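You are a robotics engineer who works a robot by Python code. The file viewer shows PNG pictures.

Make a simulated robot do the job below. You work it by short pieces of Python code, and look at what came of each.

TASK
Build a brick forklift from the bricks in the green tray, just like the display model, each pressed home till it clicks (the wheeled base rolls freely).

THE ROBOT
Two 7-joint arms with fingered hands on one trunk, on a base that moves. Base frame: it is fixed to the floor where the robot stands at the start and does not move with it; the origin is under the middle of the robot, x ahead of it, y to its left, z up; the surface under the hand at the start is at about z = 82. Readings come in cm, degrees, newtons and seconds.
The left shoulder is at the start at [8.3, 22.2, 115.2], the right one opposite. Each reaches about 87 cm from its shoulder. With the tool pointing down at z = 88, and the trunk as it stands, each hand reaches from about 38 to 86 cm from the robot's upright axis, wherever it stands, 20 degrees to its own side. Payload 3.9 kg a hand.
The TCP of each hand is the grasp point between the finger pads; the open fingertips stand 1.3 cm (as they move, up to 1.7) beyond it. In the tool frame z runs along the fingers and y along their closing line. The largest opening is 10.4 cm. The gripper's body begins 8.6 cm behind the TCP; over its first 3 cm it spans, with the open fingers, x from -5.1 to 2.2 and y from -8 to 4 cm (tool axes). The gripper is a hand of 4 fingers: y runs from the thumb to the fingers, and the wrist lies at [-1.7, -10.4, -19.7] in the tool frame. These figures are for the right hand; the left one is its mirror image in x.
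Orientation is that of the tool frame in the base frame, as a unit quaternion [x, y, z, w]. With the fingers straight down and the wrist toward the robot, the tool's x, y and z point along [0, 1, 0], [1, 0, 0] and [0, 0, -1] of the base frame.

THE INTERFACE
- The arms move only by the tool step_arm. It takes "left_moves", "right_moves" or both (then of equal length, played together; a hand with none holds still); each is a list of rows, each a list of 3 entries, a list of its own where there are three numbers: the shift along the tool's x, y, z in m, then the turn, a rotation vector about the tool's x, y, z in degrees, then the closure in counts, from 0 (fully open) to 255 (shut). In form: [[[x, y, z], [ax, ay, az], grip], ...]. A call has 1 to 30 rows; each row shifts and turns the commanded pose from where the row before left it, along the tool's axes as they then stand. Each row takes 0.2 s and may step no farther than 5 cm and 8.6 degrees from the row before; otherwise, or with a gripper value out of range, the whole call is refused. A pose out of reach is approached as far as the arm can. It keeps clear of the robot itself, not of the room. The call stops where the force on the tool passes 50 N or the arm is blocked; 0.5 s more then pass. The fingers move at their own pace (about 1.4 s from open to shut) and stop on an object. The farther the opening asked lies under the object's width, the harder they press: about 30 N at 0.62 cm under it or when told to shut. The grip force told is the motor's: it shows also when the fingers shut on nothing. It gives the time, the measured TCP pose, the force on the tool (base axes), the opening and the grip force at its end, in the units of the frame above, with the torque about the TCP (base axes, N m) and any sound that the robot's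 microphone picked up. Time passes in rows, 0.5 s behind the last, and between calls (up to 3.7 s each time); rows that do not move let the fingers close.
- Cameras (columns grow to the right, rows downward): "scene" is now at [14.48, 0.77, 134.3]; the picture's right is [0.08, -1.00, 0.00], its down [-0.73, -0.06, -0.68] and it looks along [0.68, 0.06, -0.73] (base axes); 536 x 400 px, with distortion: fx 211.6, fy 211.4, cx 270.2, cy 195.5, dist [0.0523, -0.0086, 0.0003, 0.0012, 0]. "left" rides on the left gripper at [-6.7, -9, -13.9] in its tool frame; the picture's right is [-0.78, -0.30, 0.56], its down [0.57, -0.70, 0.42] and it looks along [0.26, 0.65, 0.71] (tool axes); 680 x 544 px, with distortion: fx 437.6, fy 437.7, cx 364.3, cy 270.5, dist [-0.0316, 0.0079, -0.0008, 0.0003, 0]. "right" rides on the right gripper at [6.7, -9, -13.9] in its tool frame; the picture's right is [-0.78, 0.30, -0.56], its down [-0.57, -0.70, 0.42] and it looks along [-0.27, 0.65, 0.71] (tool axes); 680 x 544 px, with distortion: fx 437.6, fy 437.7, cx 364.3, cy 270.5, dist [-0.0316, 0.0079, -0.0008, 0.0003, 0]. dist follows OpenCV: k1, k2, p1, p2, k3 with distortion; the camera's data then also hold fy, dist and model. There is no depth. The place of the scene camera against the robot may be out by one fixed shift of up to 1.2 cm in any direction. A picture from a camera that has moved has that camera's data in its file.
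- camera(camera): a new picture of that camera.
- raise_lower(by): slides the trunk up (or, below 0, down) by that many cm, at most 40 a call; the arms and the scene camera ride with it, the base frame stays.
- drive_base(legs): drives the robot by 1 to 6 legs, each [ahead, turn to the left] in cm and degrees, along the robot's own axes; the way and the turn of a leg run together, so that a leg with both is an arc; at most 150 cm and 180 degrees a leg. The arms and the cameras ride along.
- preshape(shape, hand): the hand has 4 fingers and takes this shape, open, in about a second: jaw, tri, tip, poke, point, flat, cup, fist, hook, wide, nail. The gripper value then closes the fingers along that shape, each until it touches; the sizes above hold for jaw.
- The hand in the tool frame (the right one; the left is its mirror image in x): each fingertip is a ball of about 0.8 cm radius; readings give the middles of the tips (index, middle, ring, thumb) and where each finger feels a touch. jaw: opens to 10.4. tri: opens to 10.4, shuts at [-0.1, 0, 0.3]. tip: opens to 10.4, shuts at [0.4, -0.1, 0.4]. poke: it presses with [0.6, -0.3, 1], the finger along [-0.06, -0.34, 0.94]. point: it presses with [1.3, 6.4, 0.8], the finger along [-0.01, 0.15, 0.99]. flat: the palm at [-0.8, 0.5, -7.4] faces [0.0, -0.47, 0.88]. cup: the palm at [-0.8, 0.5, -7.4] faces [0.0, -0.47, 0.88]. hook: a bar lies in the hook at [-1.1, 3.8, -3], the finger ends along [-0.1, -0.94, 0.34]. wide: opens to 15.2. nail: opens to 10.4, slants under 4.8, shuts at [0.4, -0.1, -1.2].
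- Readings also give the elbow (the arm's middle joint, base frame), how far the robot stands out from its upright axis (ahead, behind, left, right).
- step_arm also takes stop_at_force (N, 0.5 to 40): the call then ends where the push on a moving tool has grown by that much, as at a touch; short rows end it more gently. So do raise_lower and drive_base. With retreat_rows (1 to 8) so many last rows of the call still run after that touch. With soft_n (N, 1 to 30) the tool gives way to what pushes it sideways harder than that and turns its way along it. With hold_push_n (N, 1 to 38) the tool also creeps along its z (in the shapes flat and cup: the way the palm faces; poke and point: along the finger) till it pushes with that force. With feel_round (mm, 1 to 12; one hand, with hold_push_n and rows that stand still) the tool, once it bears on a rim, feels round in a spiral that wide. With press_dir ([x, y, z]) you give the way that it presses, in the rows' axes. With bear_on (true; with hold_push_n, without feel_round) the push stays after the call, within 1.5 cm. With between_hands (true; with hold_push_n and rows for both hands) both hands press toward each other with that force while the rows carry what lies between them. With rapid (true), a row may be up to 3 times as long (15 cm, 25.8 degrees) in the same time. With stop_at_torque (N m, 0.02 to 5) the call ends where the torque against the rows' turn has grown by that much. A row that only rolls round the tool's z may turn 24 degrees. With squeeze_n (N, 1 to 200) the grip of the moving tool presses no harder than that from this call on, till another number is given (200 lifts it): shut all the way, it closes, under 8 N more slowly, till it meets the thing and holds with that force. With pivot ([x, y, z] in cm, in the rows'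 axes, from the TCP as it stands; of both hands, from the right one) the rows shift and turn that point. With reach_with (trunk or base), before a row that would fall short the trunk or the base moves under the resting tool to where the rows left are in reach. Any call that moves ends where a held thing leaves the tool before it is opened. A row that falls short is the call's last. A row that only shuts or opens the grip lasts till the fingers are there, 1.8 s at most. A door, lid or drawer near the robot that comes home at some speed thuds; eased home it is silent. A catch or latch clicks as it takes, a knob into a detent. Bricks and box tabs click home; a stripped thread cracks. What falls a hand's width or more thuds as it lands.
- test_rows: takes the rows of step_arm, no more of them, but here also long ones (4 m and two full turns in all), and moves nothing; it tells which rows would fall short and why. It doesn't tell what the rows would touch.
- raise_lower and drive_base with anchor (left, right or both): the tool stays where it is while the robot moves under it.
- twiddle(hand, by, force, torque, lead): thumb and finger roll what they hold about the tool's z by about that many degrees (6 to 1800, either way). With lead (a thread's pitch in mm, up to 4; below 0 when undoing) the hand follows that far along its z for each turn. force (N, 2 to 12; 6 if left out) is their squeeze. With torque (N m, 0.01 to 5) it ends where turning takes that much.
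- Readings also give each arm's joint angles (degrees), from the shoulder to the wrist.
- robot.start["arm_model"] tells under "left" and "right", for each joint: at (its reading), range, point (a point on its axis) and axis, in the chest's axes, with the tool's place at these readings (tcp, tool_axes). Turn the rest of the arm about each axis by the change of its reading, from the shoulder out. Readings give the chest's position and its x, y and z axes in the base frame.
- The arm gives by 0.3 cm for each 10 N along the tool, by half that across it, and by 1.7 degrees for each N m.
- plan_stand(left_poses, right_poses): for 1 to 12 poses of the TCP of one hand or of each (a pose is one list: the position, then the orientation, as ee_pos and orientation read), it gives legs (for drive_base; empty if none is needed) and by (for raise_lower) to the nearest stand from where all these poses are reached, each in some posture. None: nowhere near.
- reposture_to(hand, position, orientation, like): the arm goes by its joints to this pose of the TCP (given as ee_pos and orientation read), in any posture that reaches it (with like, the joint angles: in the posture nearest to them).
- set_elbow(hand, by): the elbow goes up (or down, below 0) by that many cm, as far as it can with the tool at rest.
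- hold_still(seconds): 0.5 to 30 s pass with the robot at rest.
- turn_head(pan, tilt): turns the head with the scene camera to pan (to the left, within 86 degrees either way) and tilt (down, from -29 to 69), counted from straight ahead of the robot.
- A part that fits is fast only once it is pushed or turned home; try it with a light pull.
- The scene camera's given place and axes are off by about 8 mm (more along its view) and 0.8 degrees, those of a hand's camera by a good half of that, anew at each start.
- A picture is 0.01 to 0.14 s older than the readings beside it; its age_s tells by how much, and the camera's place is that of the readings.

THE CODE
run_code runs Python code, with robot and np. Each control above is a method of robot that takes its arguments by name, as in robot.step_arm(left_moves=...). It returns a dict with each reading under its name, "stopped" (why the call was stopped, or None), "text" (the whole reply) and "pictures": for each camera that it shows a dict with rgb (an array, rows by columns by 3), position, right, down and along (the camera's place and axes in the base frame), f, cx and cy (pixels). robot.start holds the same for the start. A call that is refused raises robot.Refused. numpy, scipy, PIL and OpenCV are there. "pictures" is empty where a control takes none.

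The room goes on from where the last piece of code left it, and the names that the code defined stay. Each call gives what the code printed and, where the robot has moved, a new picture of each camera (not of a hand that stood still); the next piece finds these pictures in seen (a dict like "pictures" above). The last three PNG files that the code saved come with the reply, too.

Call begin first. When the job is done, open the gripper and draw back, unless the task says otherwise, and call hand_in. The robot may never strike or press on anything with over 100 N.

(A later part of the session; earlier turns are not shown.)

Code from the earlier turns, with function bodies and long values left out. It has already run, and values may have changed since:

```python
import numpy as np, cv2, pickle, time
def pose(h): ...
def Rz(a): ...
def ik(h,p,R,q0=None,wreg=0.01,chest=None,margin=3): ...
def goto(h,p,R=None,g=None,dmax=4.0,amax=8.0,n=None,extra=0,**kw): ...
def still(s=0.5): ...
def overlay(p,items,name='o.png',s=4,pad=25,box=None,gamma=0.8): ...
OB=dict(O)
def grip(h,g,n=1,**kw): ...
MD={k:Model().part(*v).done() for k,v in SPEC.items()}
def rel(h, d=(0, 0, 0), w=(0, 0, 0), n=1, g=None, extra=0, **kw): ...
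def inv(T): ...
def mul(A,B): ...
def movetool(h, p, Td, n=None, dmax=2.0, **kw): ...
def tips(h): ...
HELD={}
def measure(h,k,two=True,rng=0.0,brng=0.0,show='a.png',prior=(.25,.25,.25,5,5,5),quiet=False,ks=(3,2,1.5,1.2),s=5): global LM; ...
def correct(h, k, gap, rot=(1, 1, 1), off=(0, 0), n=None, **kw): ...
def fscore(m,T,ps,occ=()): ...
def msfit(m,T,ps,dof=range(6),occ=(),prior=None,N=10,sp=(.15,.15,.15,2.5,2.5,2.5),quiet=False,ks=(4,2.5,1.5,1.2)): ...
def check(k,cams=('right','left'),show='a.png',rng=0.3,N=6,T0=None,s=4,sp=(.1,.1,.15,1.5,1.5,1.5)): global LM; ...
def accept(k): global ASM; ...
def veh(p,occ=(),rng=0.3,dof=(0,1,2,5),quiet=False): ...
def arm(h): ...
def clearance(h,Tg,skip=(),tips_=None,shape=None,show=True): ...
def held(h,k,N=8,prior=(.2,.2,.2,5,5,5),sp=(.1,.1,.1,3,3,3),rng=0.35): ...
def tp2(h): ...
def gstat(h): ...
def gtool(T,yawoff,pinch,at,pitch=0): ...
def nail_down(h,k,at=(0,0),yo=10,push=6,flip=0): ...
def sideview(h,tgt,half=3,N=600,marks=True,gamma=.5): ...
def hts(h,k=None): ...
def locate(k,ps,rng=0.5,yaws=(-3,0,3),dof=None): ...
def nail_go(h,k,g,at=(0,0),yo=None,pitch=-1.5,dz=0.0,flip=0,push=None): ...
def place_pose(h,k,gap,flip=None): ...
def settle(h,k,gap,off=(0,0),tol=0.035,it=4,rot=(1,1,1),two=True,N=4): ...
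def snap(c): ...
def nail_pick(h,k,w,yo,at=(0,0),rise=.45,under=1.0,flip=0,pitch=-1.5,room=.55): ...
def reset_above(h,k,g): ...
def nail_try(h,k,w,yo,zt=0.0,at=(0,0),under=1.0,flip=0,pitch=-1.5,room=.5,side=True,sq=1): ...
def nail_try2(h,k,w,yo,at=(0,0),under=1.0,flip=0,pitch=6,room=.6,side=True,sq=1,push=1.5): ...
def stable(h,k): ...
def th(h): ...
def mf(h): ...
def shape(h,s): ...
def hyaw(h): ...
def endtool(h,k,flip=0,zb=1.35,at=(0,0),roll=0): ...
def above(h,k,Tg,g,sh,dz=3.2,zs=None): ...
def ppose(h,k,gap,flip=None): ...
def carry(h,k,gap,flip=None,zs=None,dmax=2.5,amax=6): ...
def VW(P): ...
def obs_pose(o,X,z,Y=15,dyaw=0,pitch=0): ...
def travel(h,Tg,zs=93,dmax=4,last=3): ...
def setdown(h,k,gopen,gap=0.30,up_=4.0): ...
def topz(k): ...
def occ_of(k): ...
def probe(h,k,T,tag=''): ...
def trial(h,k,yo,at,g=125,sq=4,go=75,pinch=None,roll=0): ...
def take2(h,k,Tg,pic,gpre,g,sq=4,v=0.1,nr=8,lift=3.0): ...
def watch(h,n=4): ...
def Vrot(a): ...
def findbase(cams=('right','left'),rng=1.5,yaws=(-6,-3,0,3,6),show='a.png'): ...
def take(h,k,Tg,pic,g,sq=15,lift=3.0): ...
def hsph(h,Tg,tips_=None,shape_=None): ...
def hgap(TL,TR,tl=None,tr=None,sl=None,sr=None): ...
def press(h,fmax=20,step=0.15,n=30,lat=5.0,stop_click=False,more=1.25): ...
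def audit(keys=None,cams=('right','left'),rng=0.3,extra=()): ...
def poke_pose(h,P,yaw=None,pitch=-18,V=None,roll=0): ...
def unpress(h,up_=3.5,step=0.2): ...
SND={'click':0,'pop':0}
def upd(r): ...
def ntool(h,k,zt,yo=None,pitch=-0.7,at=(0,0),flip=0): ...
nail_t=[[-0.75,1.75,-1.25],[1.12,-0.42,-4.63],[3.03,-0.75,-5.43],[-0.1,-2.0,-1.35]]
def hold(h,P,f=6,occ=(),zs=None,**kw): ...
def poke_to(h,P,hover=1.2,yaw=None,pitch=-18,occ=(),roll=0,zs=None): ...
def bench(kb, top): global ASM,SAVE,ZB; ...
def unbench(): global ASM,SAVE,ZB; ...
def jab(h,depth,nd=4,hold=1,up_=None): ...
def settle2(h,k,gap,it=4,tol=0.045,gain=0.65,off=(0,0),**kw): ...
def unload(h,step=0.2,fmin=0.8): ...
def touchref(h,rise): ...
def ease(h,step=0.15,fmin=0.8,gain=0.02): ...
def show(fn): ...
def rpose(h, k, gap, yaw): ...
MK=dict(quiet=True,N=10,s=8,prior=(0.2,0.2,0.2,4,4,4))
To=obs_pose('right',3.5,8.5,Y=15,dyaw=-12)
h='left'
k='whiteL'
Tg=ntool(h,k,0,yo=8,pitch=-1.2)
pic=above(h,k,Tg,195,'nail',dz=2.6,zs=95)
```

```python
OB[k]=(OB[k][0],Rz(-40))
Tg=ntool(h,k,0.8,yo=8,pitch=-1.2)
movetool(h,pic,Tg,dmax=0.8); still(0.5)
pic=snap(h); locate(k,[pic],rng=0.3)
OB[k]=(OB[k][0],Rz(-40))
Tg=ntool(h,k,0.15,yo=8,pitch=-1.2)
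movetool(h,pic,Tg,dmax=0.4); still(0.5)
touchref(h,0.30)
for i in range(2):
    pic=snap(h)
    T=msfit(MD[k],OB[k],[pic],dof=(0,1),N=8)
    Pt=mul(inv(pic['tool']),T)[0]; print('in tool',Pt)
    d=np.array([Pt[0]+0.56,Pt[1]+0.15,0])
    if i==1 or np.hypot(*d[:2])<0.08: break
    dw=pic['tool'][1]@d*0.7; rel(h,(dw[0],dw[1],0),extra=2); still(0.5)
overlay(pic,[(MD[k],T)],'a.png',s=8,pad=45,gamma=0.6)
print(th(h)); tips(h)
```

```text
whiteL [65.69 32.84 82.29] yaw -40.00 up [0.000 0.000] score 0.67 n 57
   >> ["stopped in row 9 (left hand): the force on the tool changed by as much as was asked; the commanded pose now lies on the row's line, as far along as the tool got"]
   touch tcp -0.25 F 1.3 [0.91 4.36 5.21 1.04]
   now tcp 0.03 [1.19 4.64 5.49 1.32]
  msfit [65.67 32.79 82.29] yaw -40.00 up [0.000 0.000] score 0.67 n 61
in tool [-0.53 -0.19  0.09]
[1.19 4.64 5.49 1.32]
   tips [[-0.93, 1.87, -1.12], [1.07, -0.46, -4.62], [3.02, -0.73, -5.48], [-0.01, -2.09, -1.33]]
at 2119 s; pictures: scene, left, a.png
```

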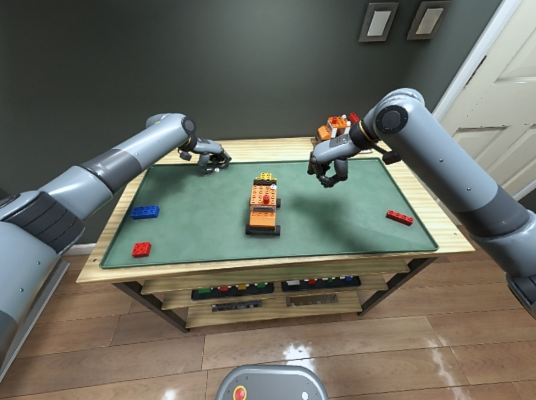

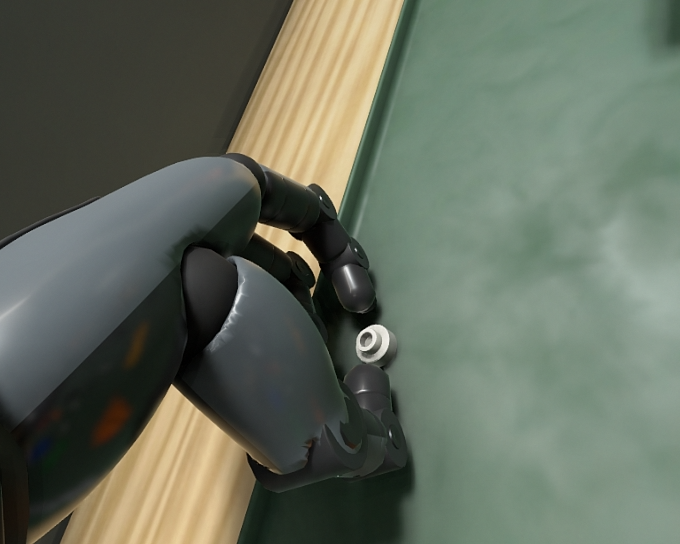

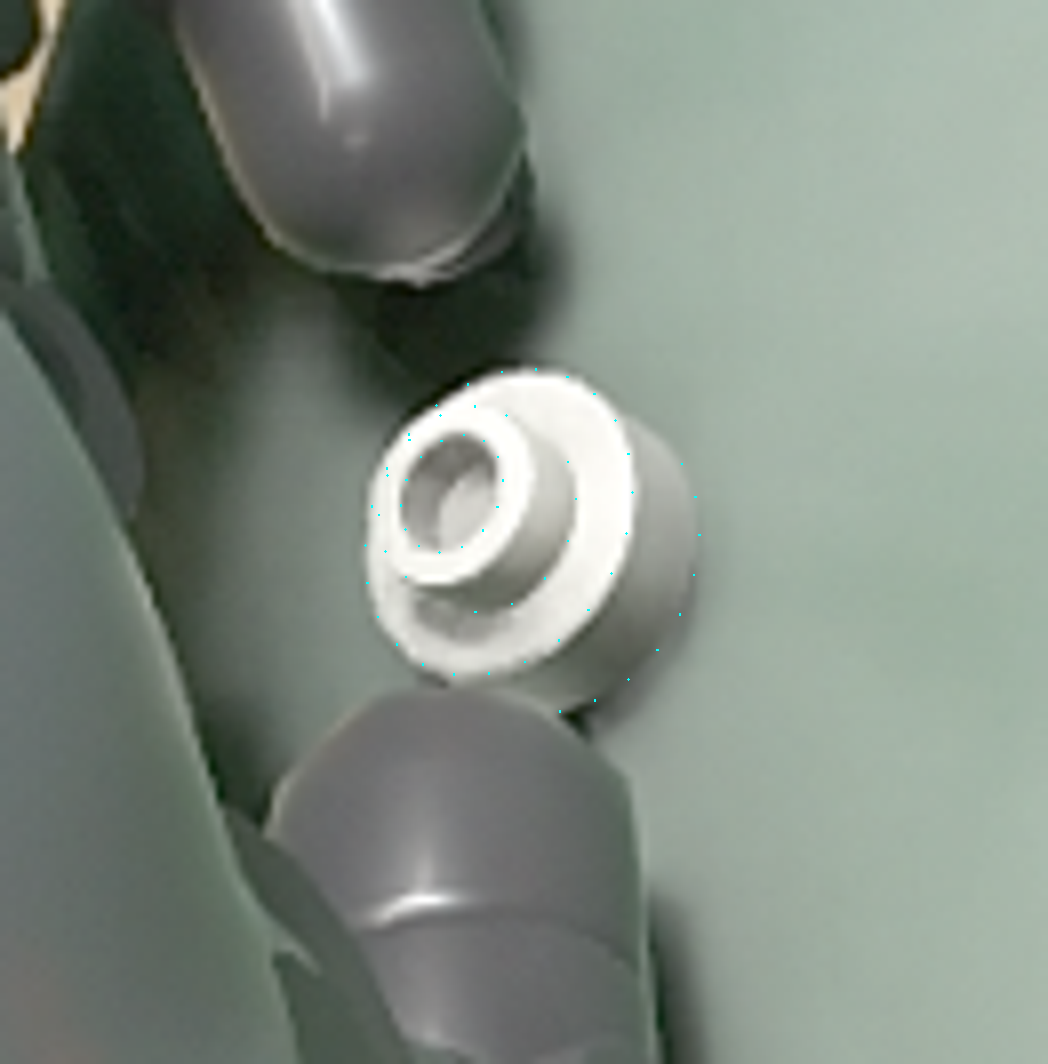

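```python
OB[k]=(T[0],Rz(-40))
HELD[h]=mul(inv(pose(h)),OB[k])
grip(h,255,n=8,squeeze_n=5); still(0.5); gstat(h); print(th(h))
rel(h,(0,0,1.2),n=4,extra=2); gstat(h)
for i in range(3):
    pic=snap(h)
    T=msfit(MD[k],mul(pic['tool'],HELD[h]),[pic],dof=range(5),N=10,prior=(0.2,0.2,0.15,6,6),quiet=True)
    Hh=mul(inv(pic['tool']),T); print(Hh[0],np.round(T[1][:,2],3))
    if i<2: still(2.0); gstat(h)
overlay(pic,[(MD[k],T)],'a.png',s=8,pad=45,gamma=0.6)
```

```text
g 255 w 0.87 gf 4.9 z 82.34 [[-0.89, 0.95, -1.18], [0.0, -1.59, -1.33]] [[-0.66, 0.39, -0.58], None, None, [-0.24, -1.08, -0.48]] [0.65, -0.25, 0.59]
[1.25 5.6  6.32 1.35]
   g 255 w 0.86 gf 5.3 z 83.53 [[-0.89, 0.95, -1.18], [0.0, -1.59, -1.33]] [[-0.58, 0.35, -0.48], None, None, [-0.44, -1.07, -0.55]] [0.44, -0.21, -0.1]
[-0.34 -0.2   0.23] [ 0.15 -0.01  0.99]
   g 255 w 0.82 gf 5.4 z 83.52 [[-0.89, 0.95, -1.18], [0.0, -1.59, -1.33]] [[-0.64, 0.41, -0.5], None, None, [-0.29, -1.07, -0.54]] [-0.22, -0.02, -0.11]
[-0.49 -0.38  0.04] [-0.03 -0.03  1.  ]
   g 255 w 0.82 gf 5.3 z 83.52 [[-0.89, 0.95, -1.18], [0.0, -1.59, -1.33]] [[-0.65, 0.38, -0.49], None, None, [-0.22, -1.06, -0.43]] [-0.03, -0.06, -0.01]
[-0.5  -0.27  0.17] [ 0.23 -0.04  0.97]
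at 2128 s; pictures: scene, left, a.png
```

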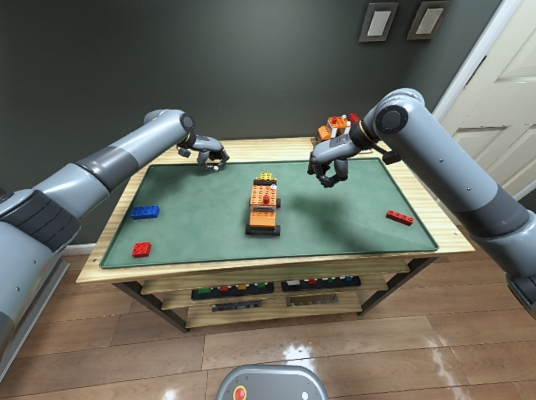

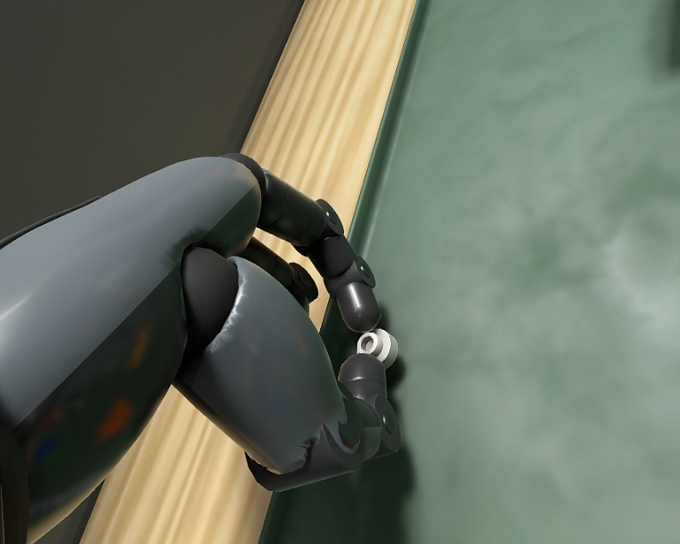

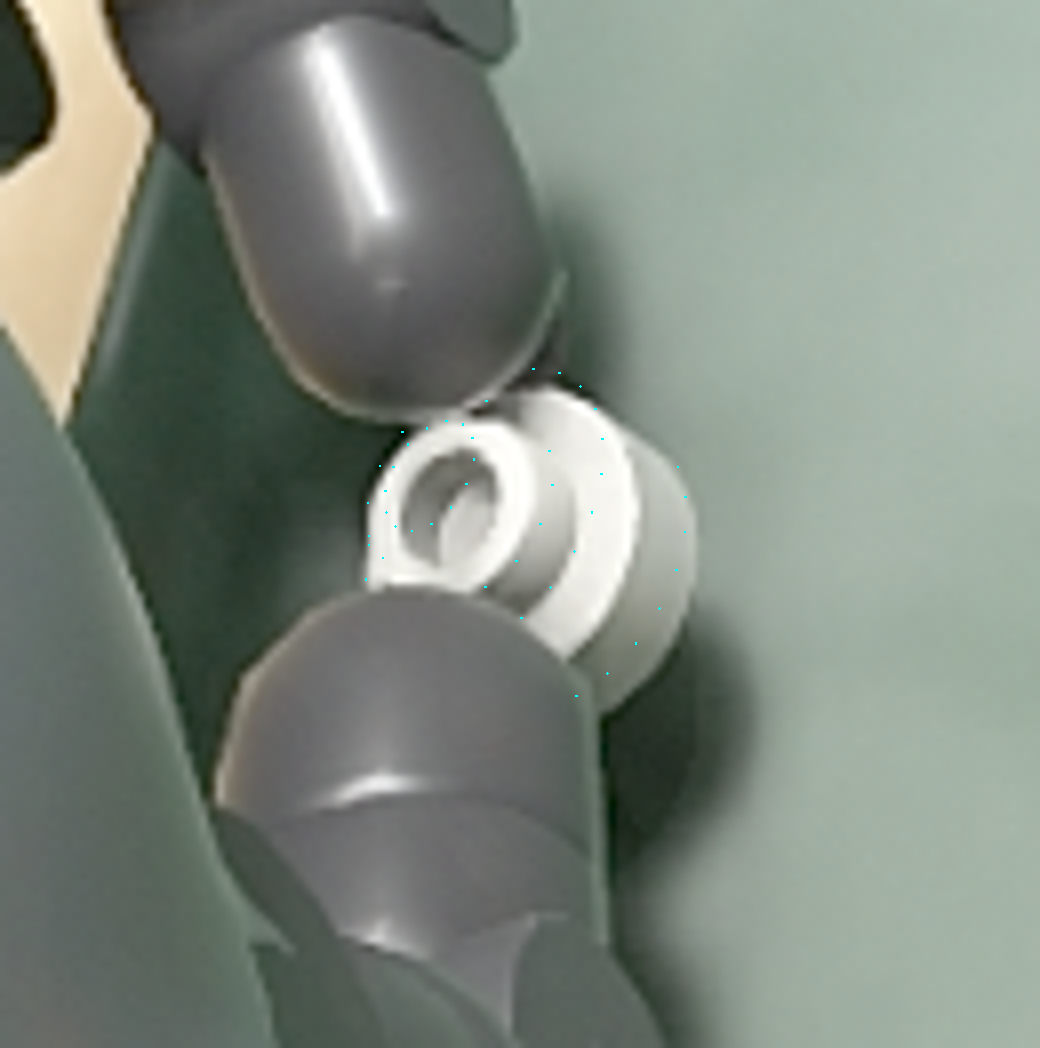

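```python
Rt=pose(h)[1]
HELD[h]=(np.array([-0.49,-0.37,0.05]),Rt.T@Rz(-40))
Tp=rpose(h,k,1.8,-21); print(Tp[0],np.round(Tp[1][:,2],3))
clearance(h,rpose(h,k,0,-21),skip=(k,))
print(hgap(Tp,pose('right')))
goto(h,np.array([58,27,84.2]),Rt,dmax=1.2,amax=4); gstat(h)
goto(h,np.array([55,24,96.0]),Tp[1],dmax=1.2,amax=4); gstat(h)
goto(h,np.r_[Tp[0][:2],96.0],Tp[1],dmax=1.0,amax=4)
goto(h,Tp[0],Tp[1],dmax=0.8,amax=4); still(0.5); gstat(h)
measure(h,k,rng=0.3,brng=0.3,s=8,prior=(0.2,0.2,0.2,4,4,4))
```

```text
[53.53 13.29 94.4 ] [ 0.02 -0.01 -1.  ]
   clear [(0.21, '*roof'), (0.73, '*winK'), (0.84, '*winB')]
9.065439550555949
   g 255 w 0.82 gf 4.9 z 84.17 [[-0.89, 0.95, -1.18], [0.0, -1.59, -1.33]] [[-0.59, 0.34, -0.52], None, None, [-0.21, -1.11, -0.51]] None
   g 255 w 0.76 gf 5.0 z 95.97 [[-0.77, 0.96, -1.16], [0.0, -1.59, -1.33]] [[-0.59, 0.48, -0.47], None, None, [-0.33, -1.13, -0.56]] None
   g 255 w 0.73 gf 5.3 z 94.41 [[-0.83, 0.87, -1.18], [-0.01, -1.72, -1.3]] [[-0.63, 0.3, -0.48], None, None, [-0.26, -1.24, -0.52]] [0.08, 0.57, -0.08]
  veh left [51.37 9.97 85.47] yaw 15.69 up [0.000 0.000] score 0.69 n 1513
  veh right [51.42 10.06 85.54] yaw 15.76 up [0.000 0.000] score 0.58 n 2371
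  msfit [2.30 2.36 8.86] yaw -44.87 up [-0.059 0.020] score 0.67 n 93
  whiteL err xyz [-0.10 -0.04 1.82] rot [-1.1 -3.4 0.0] hand [-0.49 -0.39  0.13]
at 2137 s; pictures: scene, left, a.png
```

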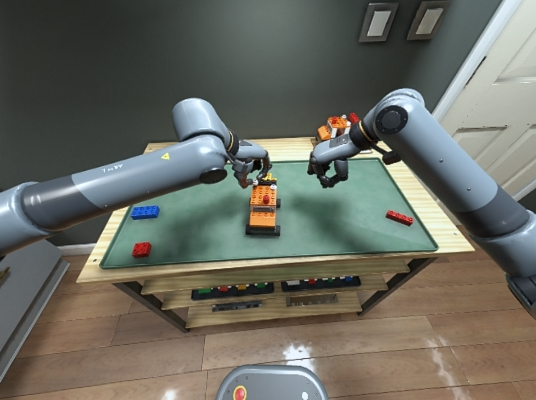

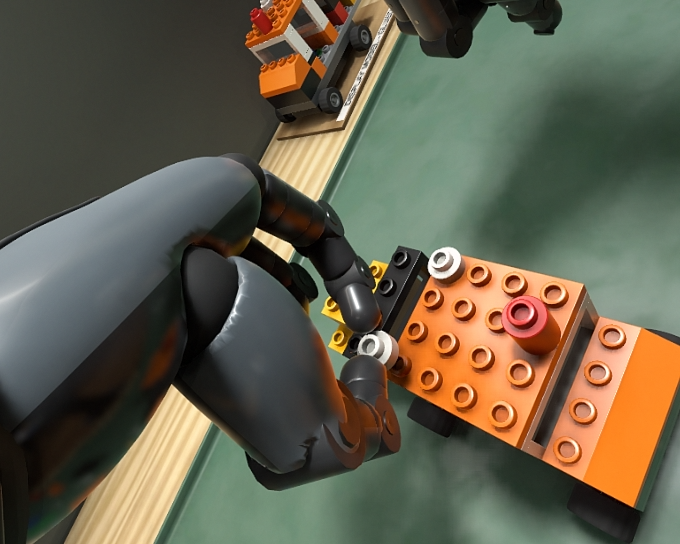

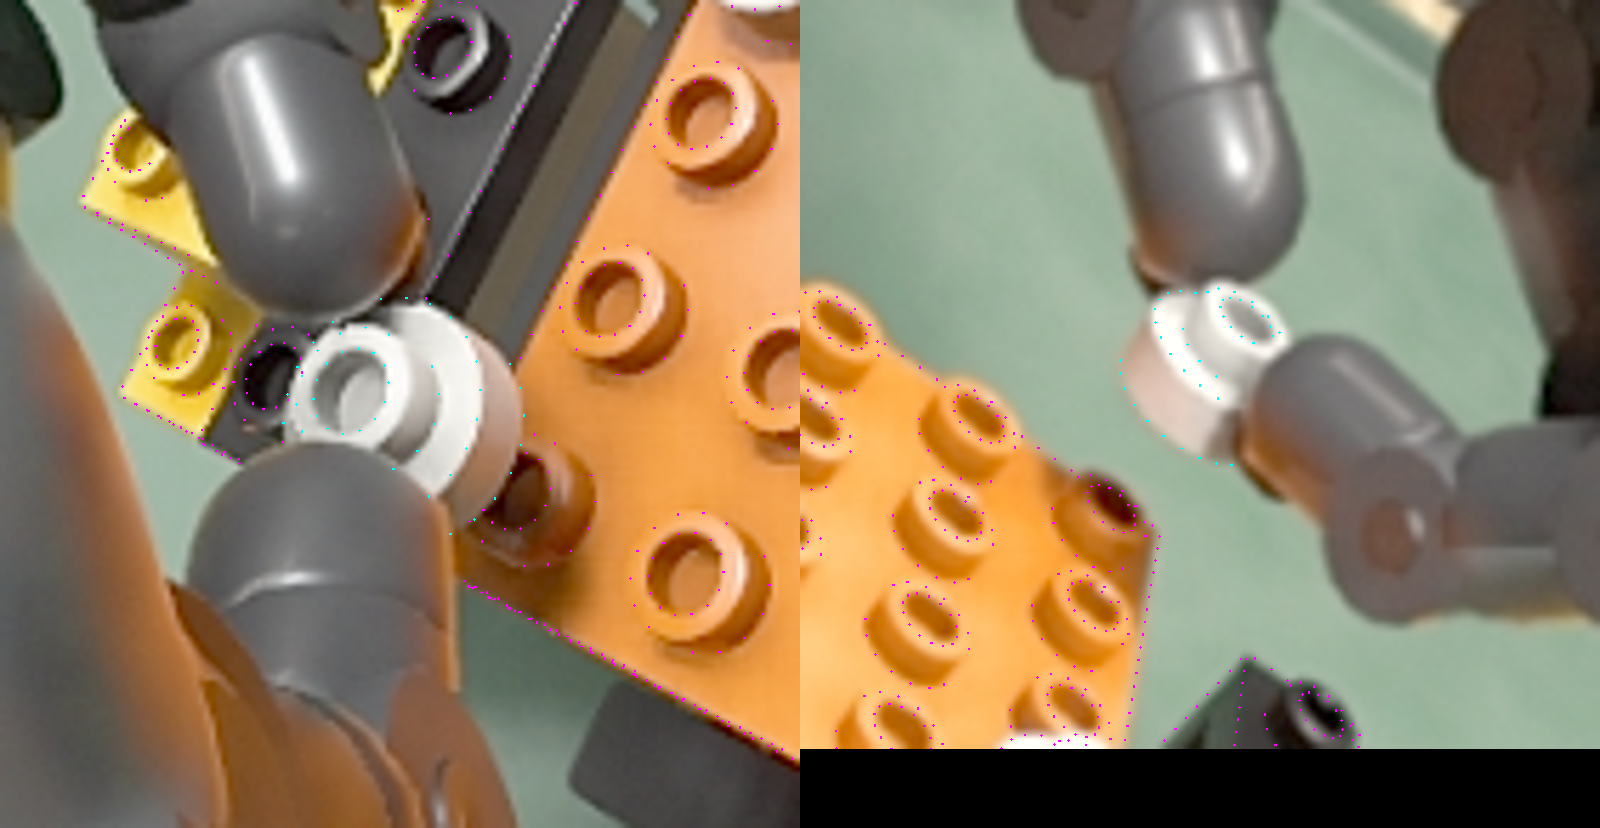

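```python
correct(h,k,0.9,rot=(0.6,0.6,0)); still(0.5); measure(h,k,**MK)
correct(h,k,0.55,rot=(0.5,0.5,0)); still(0.5); measure(h,k,**MK)
ok=False
for i in range(6):
    E=LM['E']
    if np.abs(E[0][:2]).max()<0.05 and abs(E[0][2]-0.5)<0.1: ok=True; break
    correct(h,k,0.5,rot=(0.3,0.3,0)); still(0.5); measure(h,k,**MK)
gstat(h)
if ok:
    press(h,fmax=3,step=0.07,n=12,lat=2.0,stop_click=True)
    gstat(h); measure(h,k,**MK)
print(SND)
```

```text
whiteL err xyz [0.06 0.03 0.89] rot [3.1 -1.3 0.0] hand [-0.46 -0.35  0.18]
  whiteL err xyz [0.02 0.05 0.52] rot [2.0 0.5 0.0] hand [-0.46 -0.36  0.18]
  whiteL err xyz [-0.04 0.02 0.51] rot [1.5 0.2 0.0] hand [-0.46 -0.36  0.18]
   g 255 w 0.69 gf 5.1 z 93.21 [[-0.78, 0.95, -1.1], [0.03, -1.57, -1.33]] [[-0.59, 0.4, -0.54], None, None, [-0.28, -1.04, -0.4]] [-0.38, 0.17, 0.06]
   press 93.21:0.0 93.11:0.6 92.99:0.5 92.96:1.0 92.95:2.5 92.83:3.7
   g 255 w 0.75 gf 4.8 z 92.83 [[-0.81, 0.85, -1.11], [0.05, -1.59, -1.22]] [[-0.5, 0.42, -0.56], None, None, [-0.3, -1.08, -0.6]] [-0.21, 0.15, 3.66]
  whiteL err xyz [0.03 0.03 0.26] rot [11.3 -10.7 0.0] hand [-0.29 -0.31  0.15]
{'click': 20, 'pop': 2}
at 2148 s; pictures: scene, left, a.png
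```

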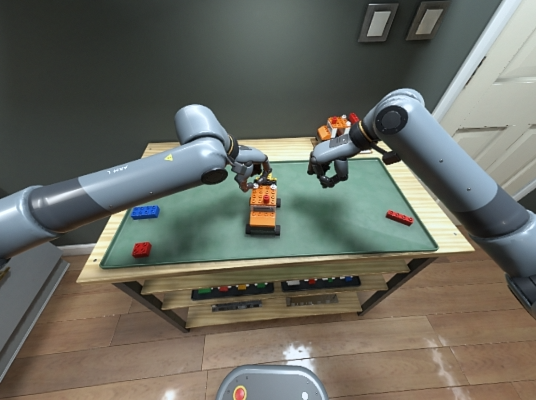

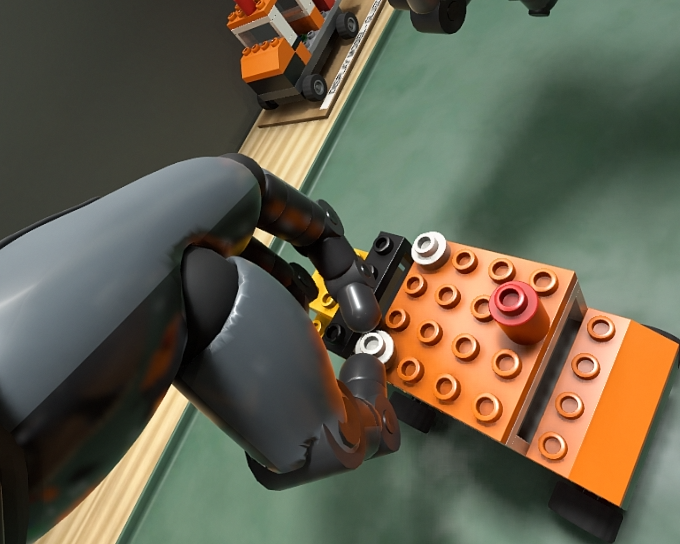

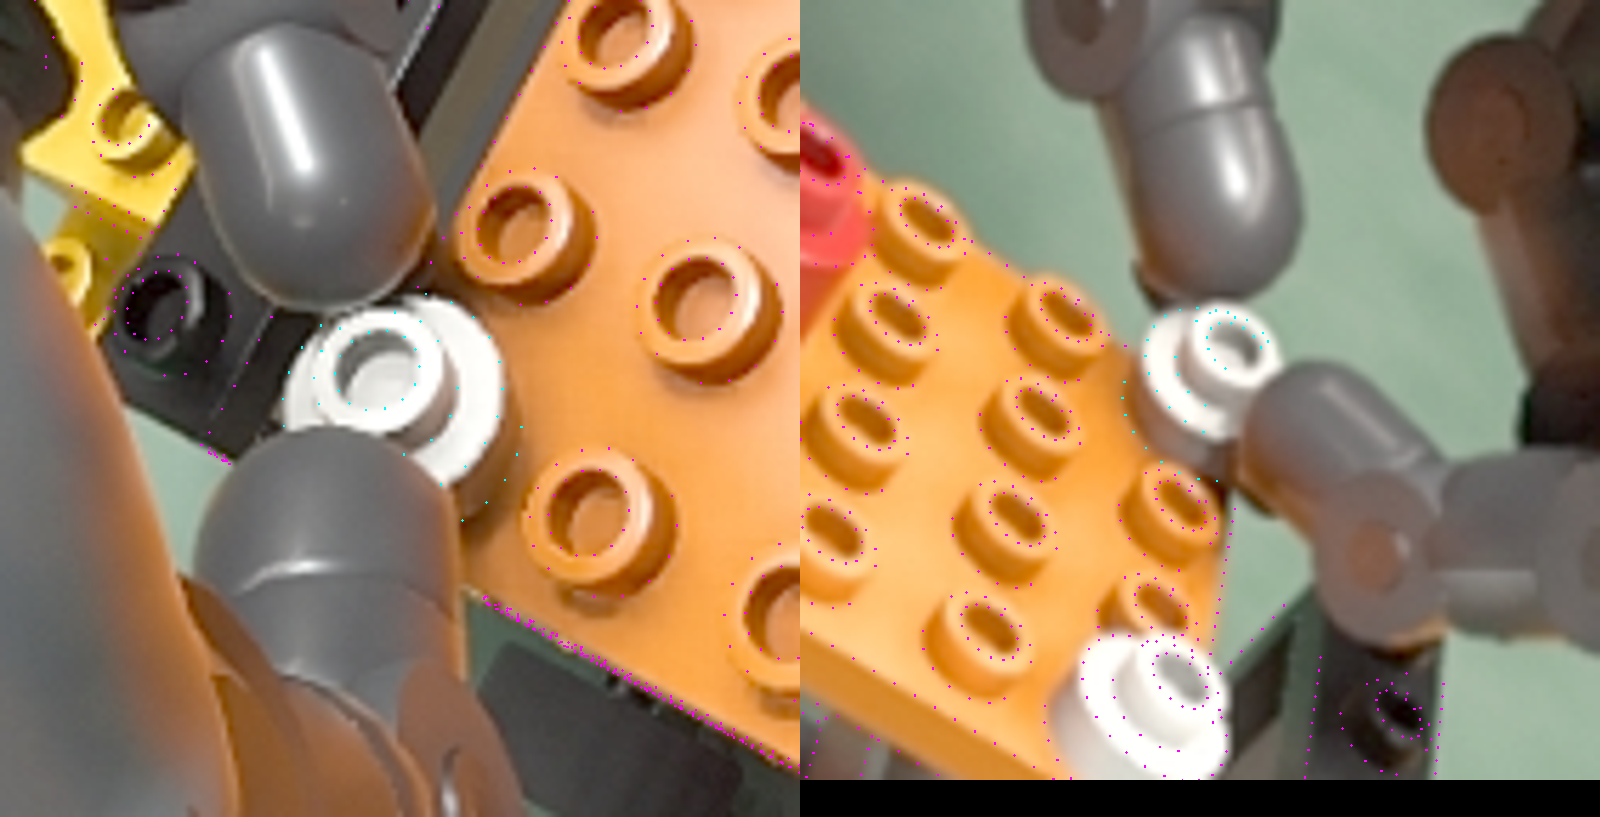

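```python
MK2=dict(MK); MK2['prior']=(0.2,0.2,0.2,10,10,10); MK2['N']=14
for i in range(3):
    up_=LM['T'][1][:,2]
    if np.hypot(*up_[:2])<0.07: break
    d=OB['base'][1]@np.r_[-up_[:2]*0.42,0.03]
    rel(h,tuple(d),n=2,extra=2); gstat(h)
    measure(h,k,**MK2)
print(SND,OB['base'][0])
```

```text
g 255 w 0.75 gf 4.8 z 92.85 [[-0.81, 0.85, -1.11], [0.05, -1.59, -1.22]] [[-0.51, 0.39, -0.53], None, None, [-0.37, -1.09, -0.43]] [0.1, -1.28, 2.55]
  whiteL err xyz [0.02 0.04 0.22] rot [11.1 -10.4 0.0] hand [-0.28 -0.29  0.18]
   g 255 w 0.76 gf 5.1 z 92.79 [[-0.81, 0.85, -1.11], [0.05, -1.59, -1.22]] [[-0.58, 0.38, -0.54], None, None, [-0.3, -1.09, -0.49]] [0.24, -1.13, 1.17]
  whiteL err xyz [0.04 0.07 0.19] rot [9.7 -11.0 0.0] hand [-0.27 -0.26  0.25]
   g 255 w 0.75 gf 4.8 z 92.86 [[-0.81, 0.85, -1.11], [0.05, -1.59, -1.22]] [[-0.43, 0.5, -0.5], None, None, [-0.35, -1.18, -0.46]] [0.04, -0.82, 0.7]
  whiteL err xyz [0.03 0.08 0.19] rot [10.4 -10.8 0.0] hand [-0.27 -0.28  0.22]
{'click': 20, 'pop': 2} [51.64 10.21 85.5 ]
at 2151 s; pictures: scene, a.png
```

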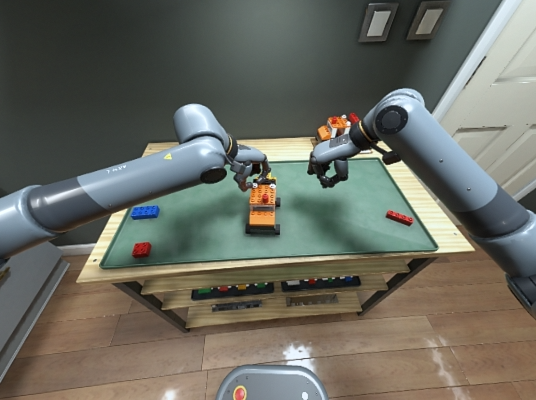

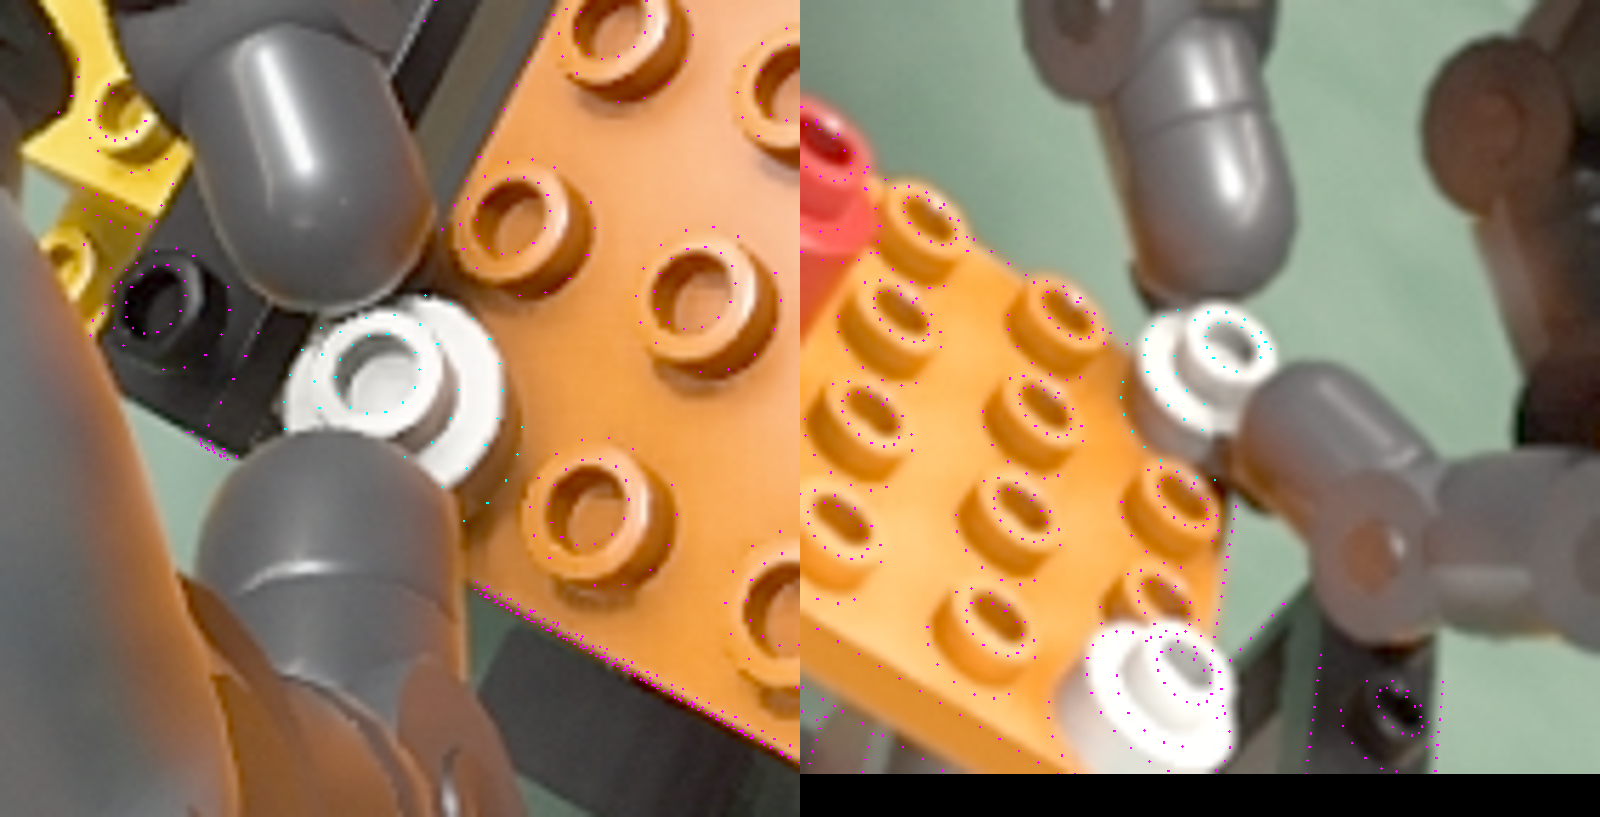

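```python
d=OB['base'][1]@np.array([0,-0.06,0]); rel(h,tuple(d),extra=2)
press(h,fmax=4.5,step=0.06,n=10,lat=2.0,stop_click=True)
gstat(h); measure(h,k,**MK2)
print(SND,OB['base'][0])
```

```text
>> ['heard: click']
   press 92.83:0.7 92.85:1.8 92.83:2.0 92.69:3.5 92.68:3.0 92.64:3.7 92.71:4.2 CLICK
   g 255 w 0.83 gf 4.8 z 92.71 [[-0.8, 0.89, -1.22], [0.0, -1.67, -1.32]] [[-0.58, 0.38, -0.6], None, None, [-0.32, -1.08, -0.44]] [0.1, 0.17, 4.25]
  whiteL err xyz [0.02 0.02 0.02] rot [2.2 -1.4 0.0] hand [-0.44 -0.34  0.1 ]
{'click': 21, 'pop': 2} [51.59 10.1  85.5 ]
at 2160 s; pictures: scene, a.png
```

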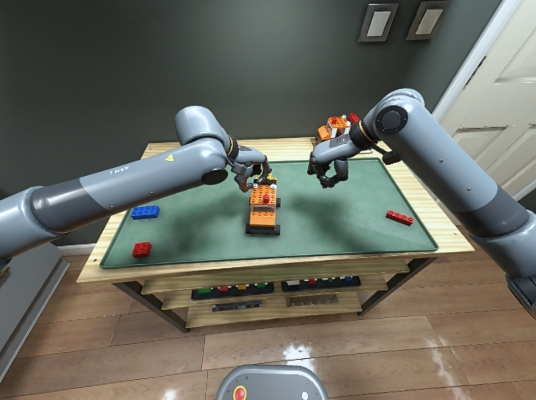

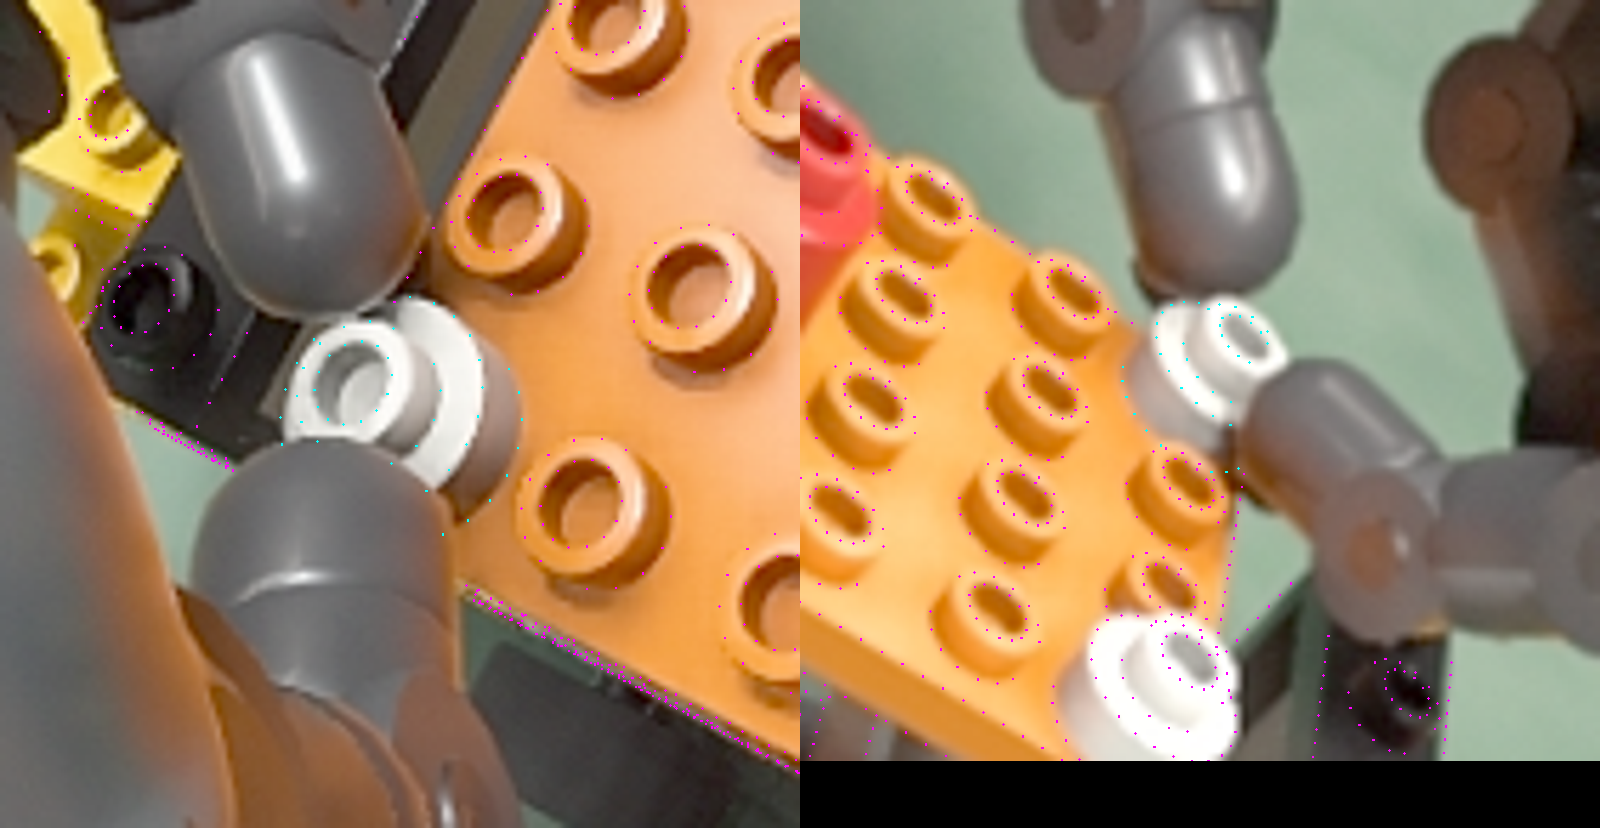

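```python
press(h,fmax=6.5,step=0.07,n=6,lat=2.5)
gstat(h); measure(h,k,**dict(MK,show=None))
ease(h,step=0.07,fmin=2.0)
grip(h,225,n=3); grip(h,195,n=3); gstat(h)
rel(h,(0,0,1),n=3); rel(h,(0,0,3.5),n=3); still(0.5)
accept('whiteL')
audit(['whiteL','whiteR','redround','roof','winK'])
print(SND)
```

```text
press 92.70:4.2 92.70:5.7(0.6,-1.4) 92.69:5.7 92.66:7.1
   g 255 w 0.87 gf 5.6 z 92.66 [[-0.8, 0.89, -1.22], [0.0, -1.67, -1.32]] [[-0.59, 0.4, -0.62], None, None, [-0.3, -1.05, -0.61]] [0.07, 0.59, 7.14]
  whiteL err xyz [0.01 0.01 0.01] rot [0.7 -0.9 0.0] hand [-0.44 -0.34  0.05]
   ease 5.9(0.3,0.1) 3.9(0.7,-1.8) 4.2(0.5,-0.5) 3.0(0.2,-0.3) 1.1(0.1,-0.1)
   g 195 w 2.46 gf 0.1 z 92.6 [[-0.87, 2.09, -1.25], [-0.19, -2.08, -1.26]] None [-0.27, 0.02, 0.09]
done: ['blue12', 'forkC', 'orangeR', 'black24', 'slope', 'green', 'forkL', 'orangeL', 'redA', 'yellow24', 'yellow22', 'black14', 'winA', 'winB', 'roof', 'redround', 'winK', 'whiteR', 'whiteL']
  veh right [51.87 10.20 85.46] yaw 15.71 up [0.000 0.000] score 0.59 n 2332
  veh left [51.88 10.21 85.47] yaw 15.71 up [0.000 0.000] score 0.65 n 2077
  whiteL    [ 0.01  0.02 -0.  ] [ 0.7 -0.6  0. ] score 0.70 n 118
  whiteR    [0.01 0.   0.02] [ 0.6 -1.6  0. ] score 0.68 n 120
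  redround  [0.   0.03 0.03] [ 1.3 -1.   0. ] score 0.63 n 119
  roof      [-0.  0.  0.] [-0.1 -0.1 -0. ] score 0.68 n 1015
  winK      [ 0.    0.01 -0.  ] [-0.2 -0.1 -0.5] score 0.56 n 464
{'click': 21, 'pop': 2}
at 2176 s; pictures: scene, left
```

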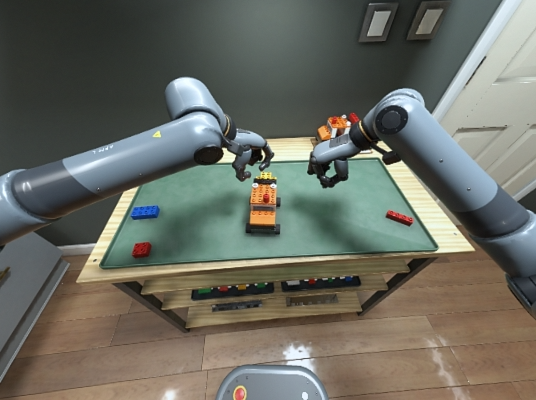

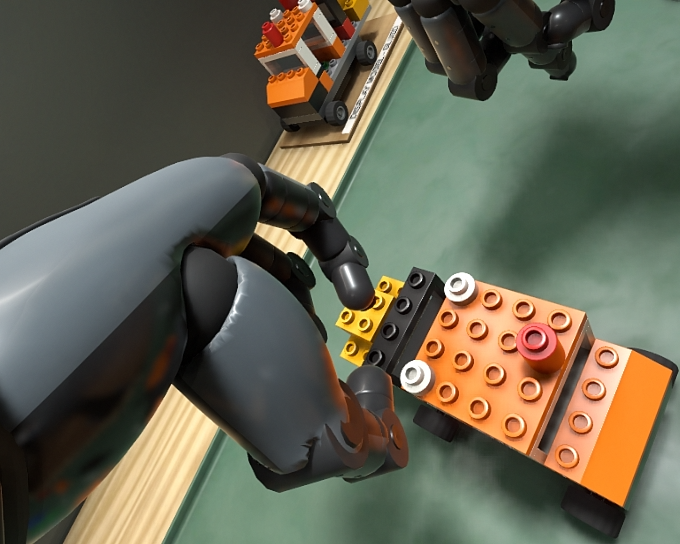

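```python
To=obs_pose('left',4.5,9.0,Y=15,dyaw=10)
travel('left',To,zs=97.5)
grip('left',0,n=2,squeeze_n=30)
shape('left','jaw'); shape('left','poke')
h='right';k='redB'
Tg=endtool(h,k,0,zb=1.2)
pic=above(h,k,Tg,65,'tip',dz=3.2,zs=95)
Tg=endtool(h,k,0,zb=1.2)
tips(h); clearance(h,Tg,skip=(k,)); tips('left')
```

```text
redB [63.19 -26.64 82.29] yaw -10.79 up [0.000 0.000] score 0.65 n 253
right t 2190.0 p [ 63.68 -26.78  86.94] yaw 71.7 z [0.001, 0.006, -1.0] F [0.3, 0.4, -0.3] M [-0.03, 0.01, 0.0] w 7.8 gf 0.0 stop None
   tips [[1.12, 4.58, 0.37], [-1.11, -0.25, -4.61], [-3.05, -0.71, -5.43], [0.04, -4.78, 0.28]]
   clear [(0.47, 'rim'), (27.27, 'base'), (28.55, '*forkC')]
   tips [[-0.72, -0.04, 0.27], [1.13, -0.44, -4.52], [3.04, -0.69, -5.39], [-0.68, -0.39, -4.04]]
at 2190 s; pictures: scene, right, left, a.png
```

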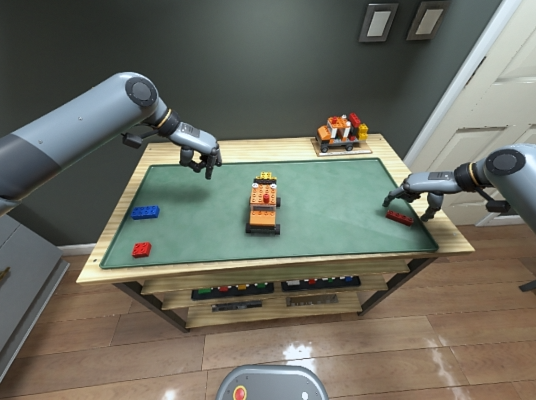

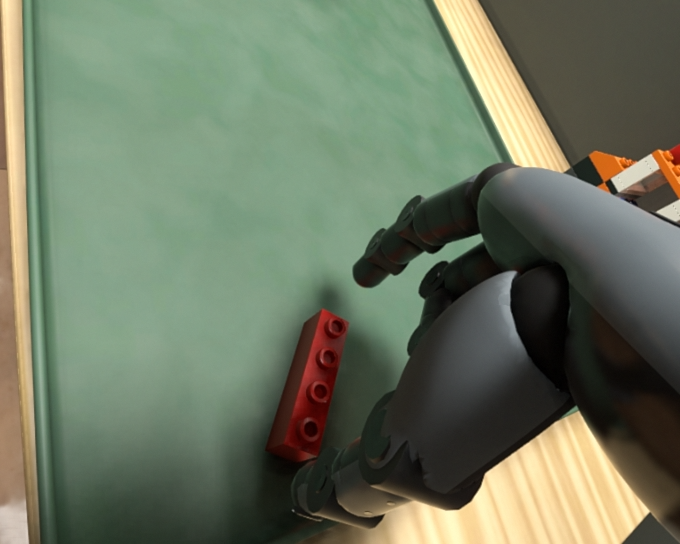

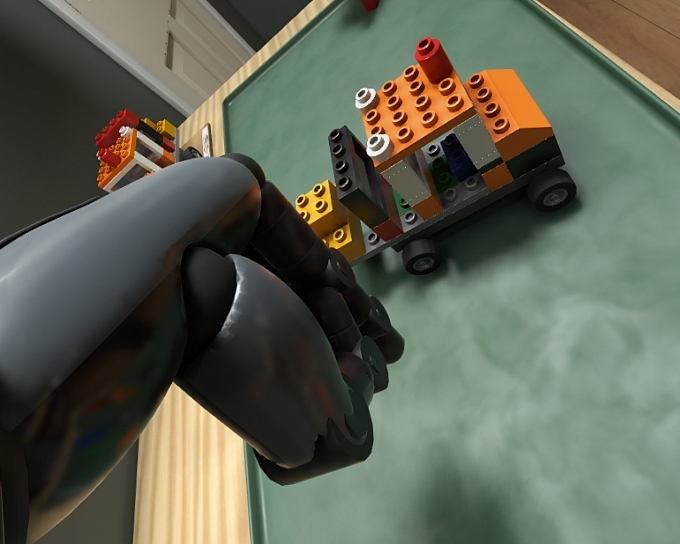

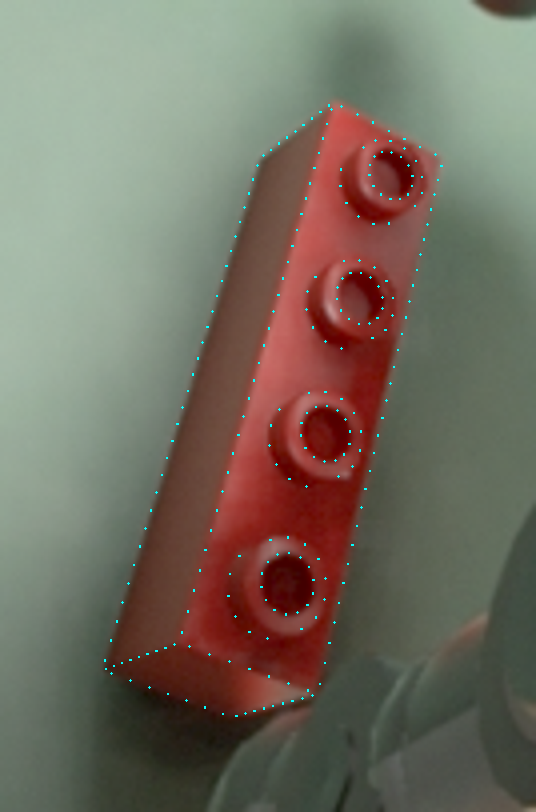

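```python
grip(h,73,n=2); tips(h)
Tg=endtool(h,k,0,zb=1.25)
take(h,k,Tg,pic,165,sq=16)
Tp=ppose(h,k,0)
clearance(h,Tp,skip=(k,)); print(hgap(pose('left'),ppose(h,k,2)))
```

```text
tips [[1.1, 4.48, 0.45], [-1.11, -0.25, -4.61], [-3.05, -0.71, -5.43], [0.07, -4.49, 0.21]]
   heights [1.15 6.22 7.05 1.41] [-0.13, 0.21, -0.06]
   closed [0.1, 0.0, 0.0] 16.2 [1.25 6.78 7.61 1.33]
   g 165 w 5.81 gf 15.6 z 86.94 [[1.01, 3.58, 0.35], [0.01, -3.81, 0.26]] [[0.96, 3.19, 0.42], None, None, [0.05, -3.12, 0.34]] [-0.22, 0.12, -0.04]
  msfit [63.37 -26.45 85.36] yaw -10.38 up [-0.017 -0.001] score 0.50 n 224
   in hand [0.49 0.05 1.52] tilt -0.9 -0.1 w 5.81 15.6
   slid -0.09
   place yaw 98 [57.79 11.76 93.41]
   clear [(0.17, '*winK'), (1.59, '*whiteL'), (1.6, '*roof')]
   place yaw 98 [57.79 11.76 95.41]
4.612473107014406
at 2196 s; pictures: scene, right
```

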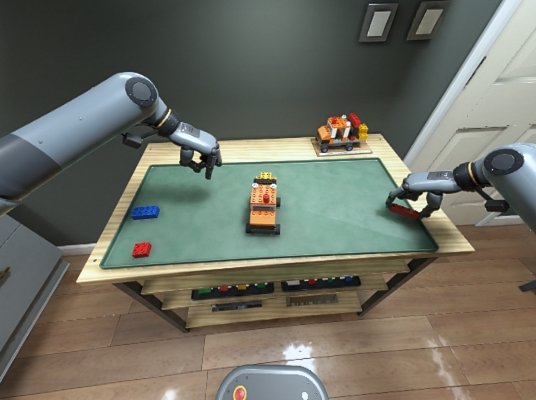

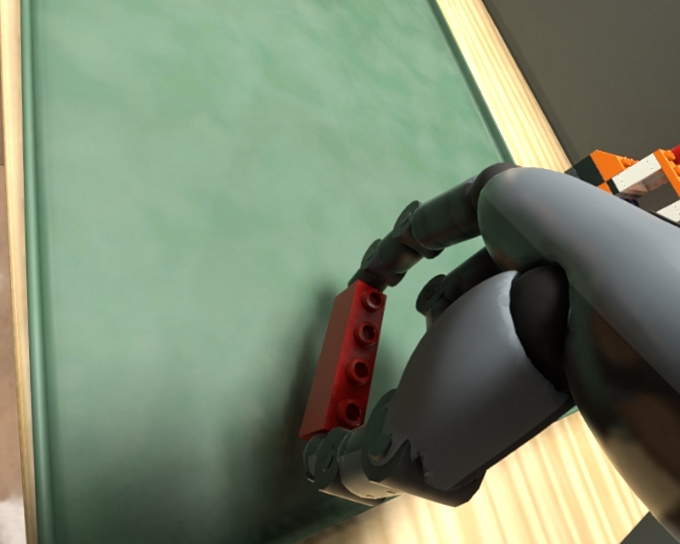

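```python
carry(h,k,1.8,zs=97.5)
measure(h,k,rng=0.3,brng=0.3)
correct(h,k,0.9); still(0.5); measure(h,k,quiet=True,N=8)
correct(h,k,0.55); still(0.5); measure(h,k,quiet=True,N=8)
for i in range(5):
    E=LM['E']
    if np.abs(E[0][:2]).max()<0.05 and abs(E[0][2]-0.5)<0.1 and np.abs(E[1]).max()<1.2: break
    correct(h,k,0.5,rot=(0.7,0.7,0.7)); still(0.5); measure(h,k,quiet=True,N=8)
gstat(h)
```

```text
place yaw 98 [57.79 11.76 95.21]
   g 165 w 5.78 gf 15.7 z 95.2 [[1.01, 3.58, 0.35], [0.01, -3.81, 0.26]] [[0.92, 3.25, 0.45], None, None, [0.12, -3.12, 0.35]] [-0.15, 0.46, -0.01]
  veh right [51.83 10.23 85.43] yaw 15.79 up [0.000 0.000] score 0.64 n 1719
  veh left [51.78 10.17 85.57] yaw 15.83 up [0.000 0.000] score 0.65 n 2644
  msfit [5.54 -0.04 8.27] yaw -0.02 up [0.009 0.000] score 0.59 n 432
  redB err xyz [-0.06 -0.04 1.87] rot [-0.0 0.5 -0.0] hand [0.5  0.06 1.52]
  redB err xyz [0.01 0.01 0.87] rot [0.0 0.1 -0.0] hand [0.5  0.06 1.52]
  redB err xyz [-0.06 0.01 0.55] rot [0.2 -0.1 -0.0] hand [0.49 0.06 1.52]
  redB err xyz [0.12 0.02 0.50] rot [0.0 -0.3 1.3] hand [0.42 0.07 1.51]
  redB err xyz [-0.10 -0.05 0.45] rot [0.3 0.2 -0.7] hand [0.48 0.05 1.53]
  redB err xyz [0.01 -0.05 0.53] rot [-0.0 0.2 -0.2] hand [0.49 0.06 1.53]
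  redB err xyz [0.04 0.06 0.51] rot [-0.1 0.2 -0.2] hand [0.48 0.06 1.54]
  redB err xyz [-0.04 -0.04 0.48] rot [-0.2 0.3 -0.2] hand [0.49 0.06 1.53]
   g 165 w 5.88 gf 15.6 z 94.09 [[1.01, 3.58, 0.35], [-0.02, -3.62, 0.27]] [[0.83, 3.22, 0.44], None, None, [-0.07, -3.06, 0.25]] [0.38, 0.24, -0.25]
at 2210 s; pictures: scene, right, a.png
```

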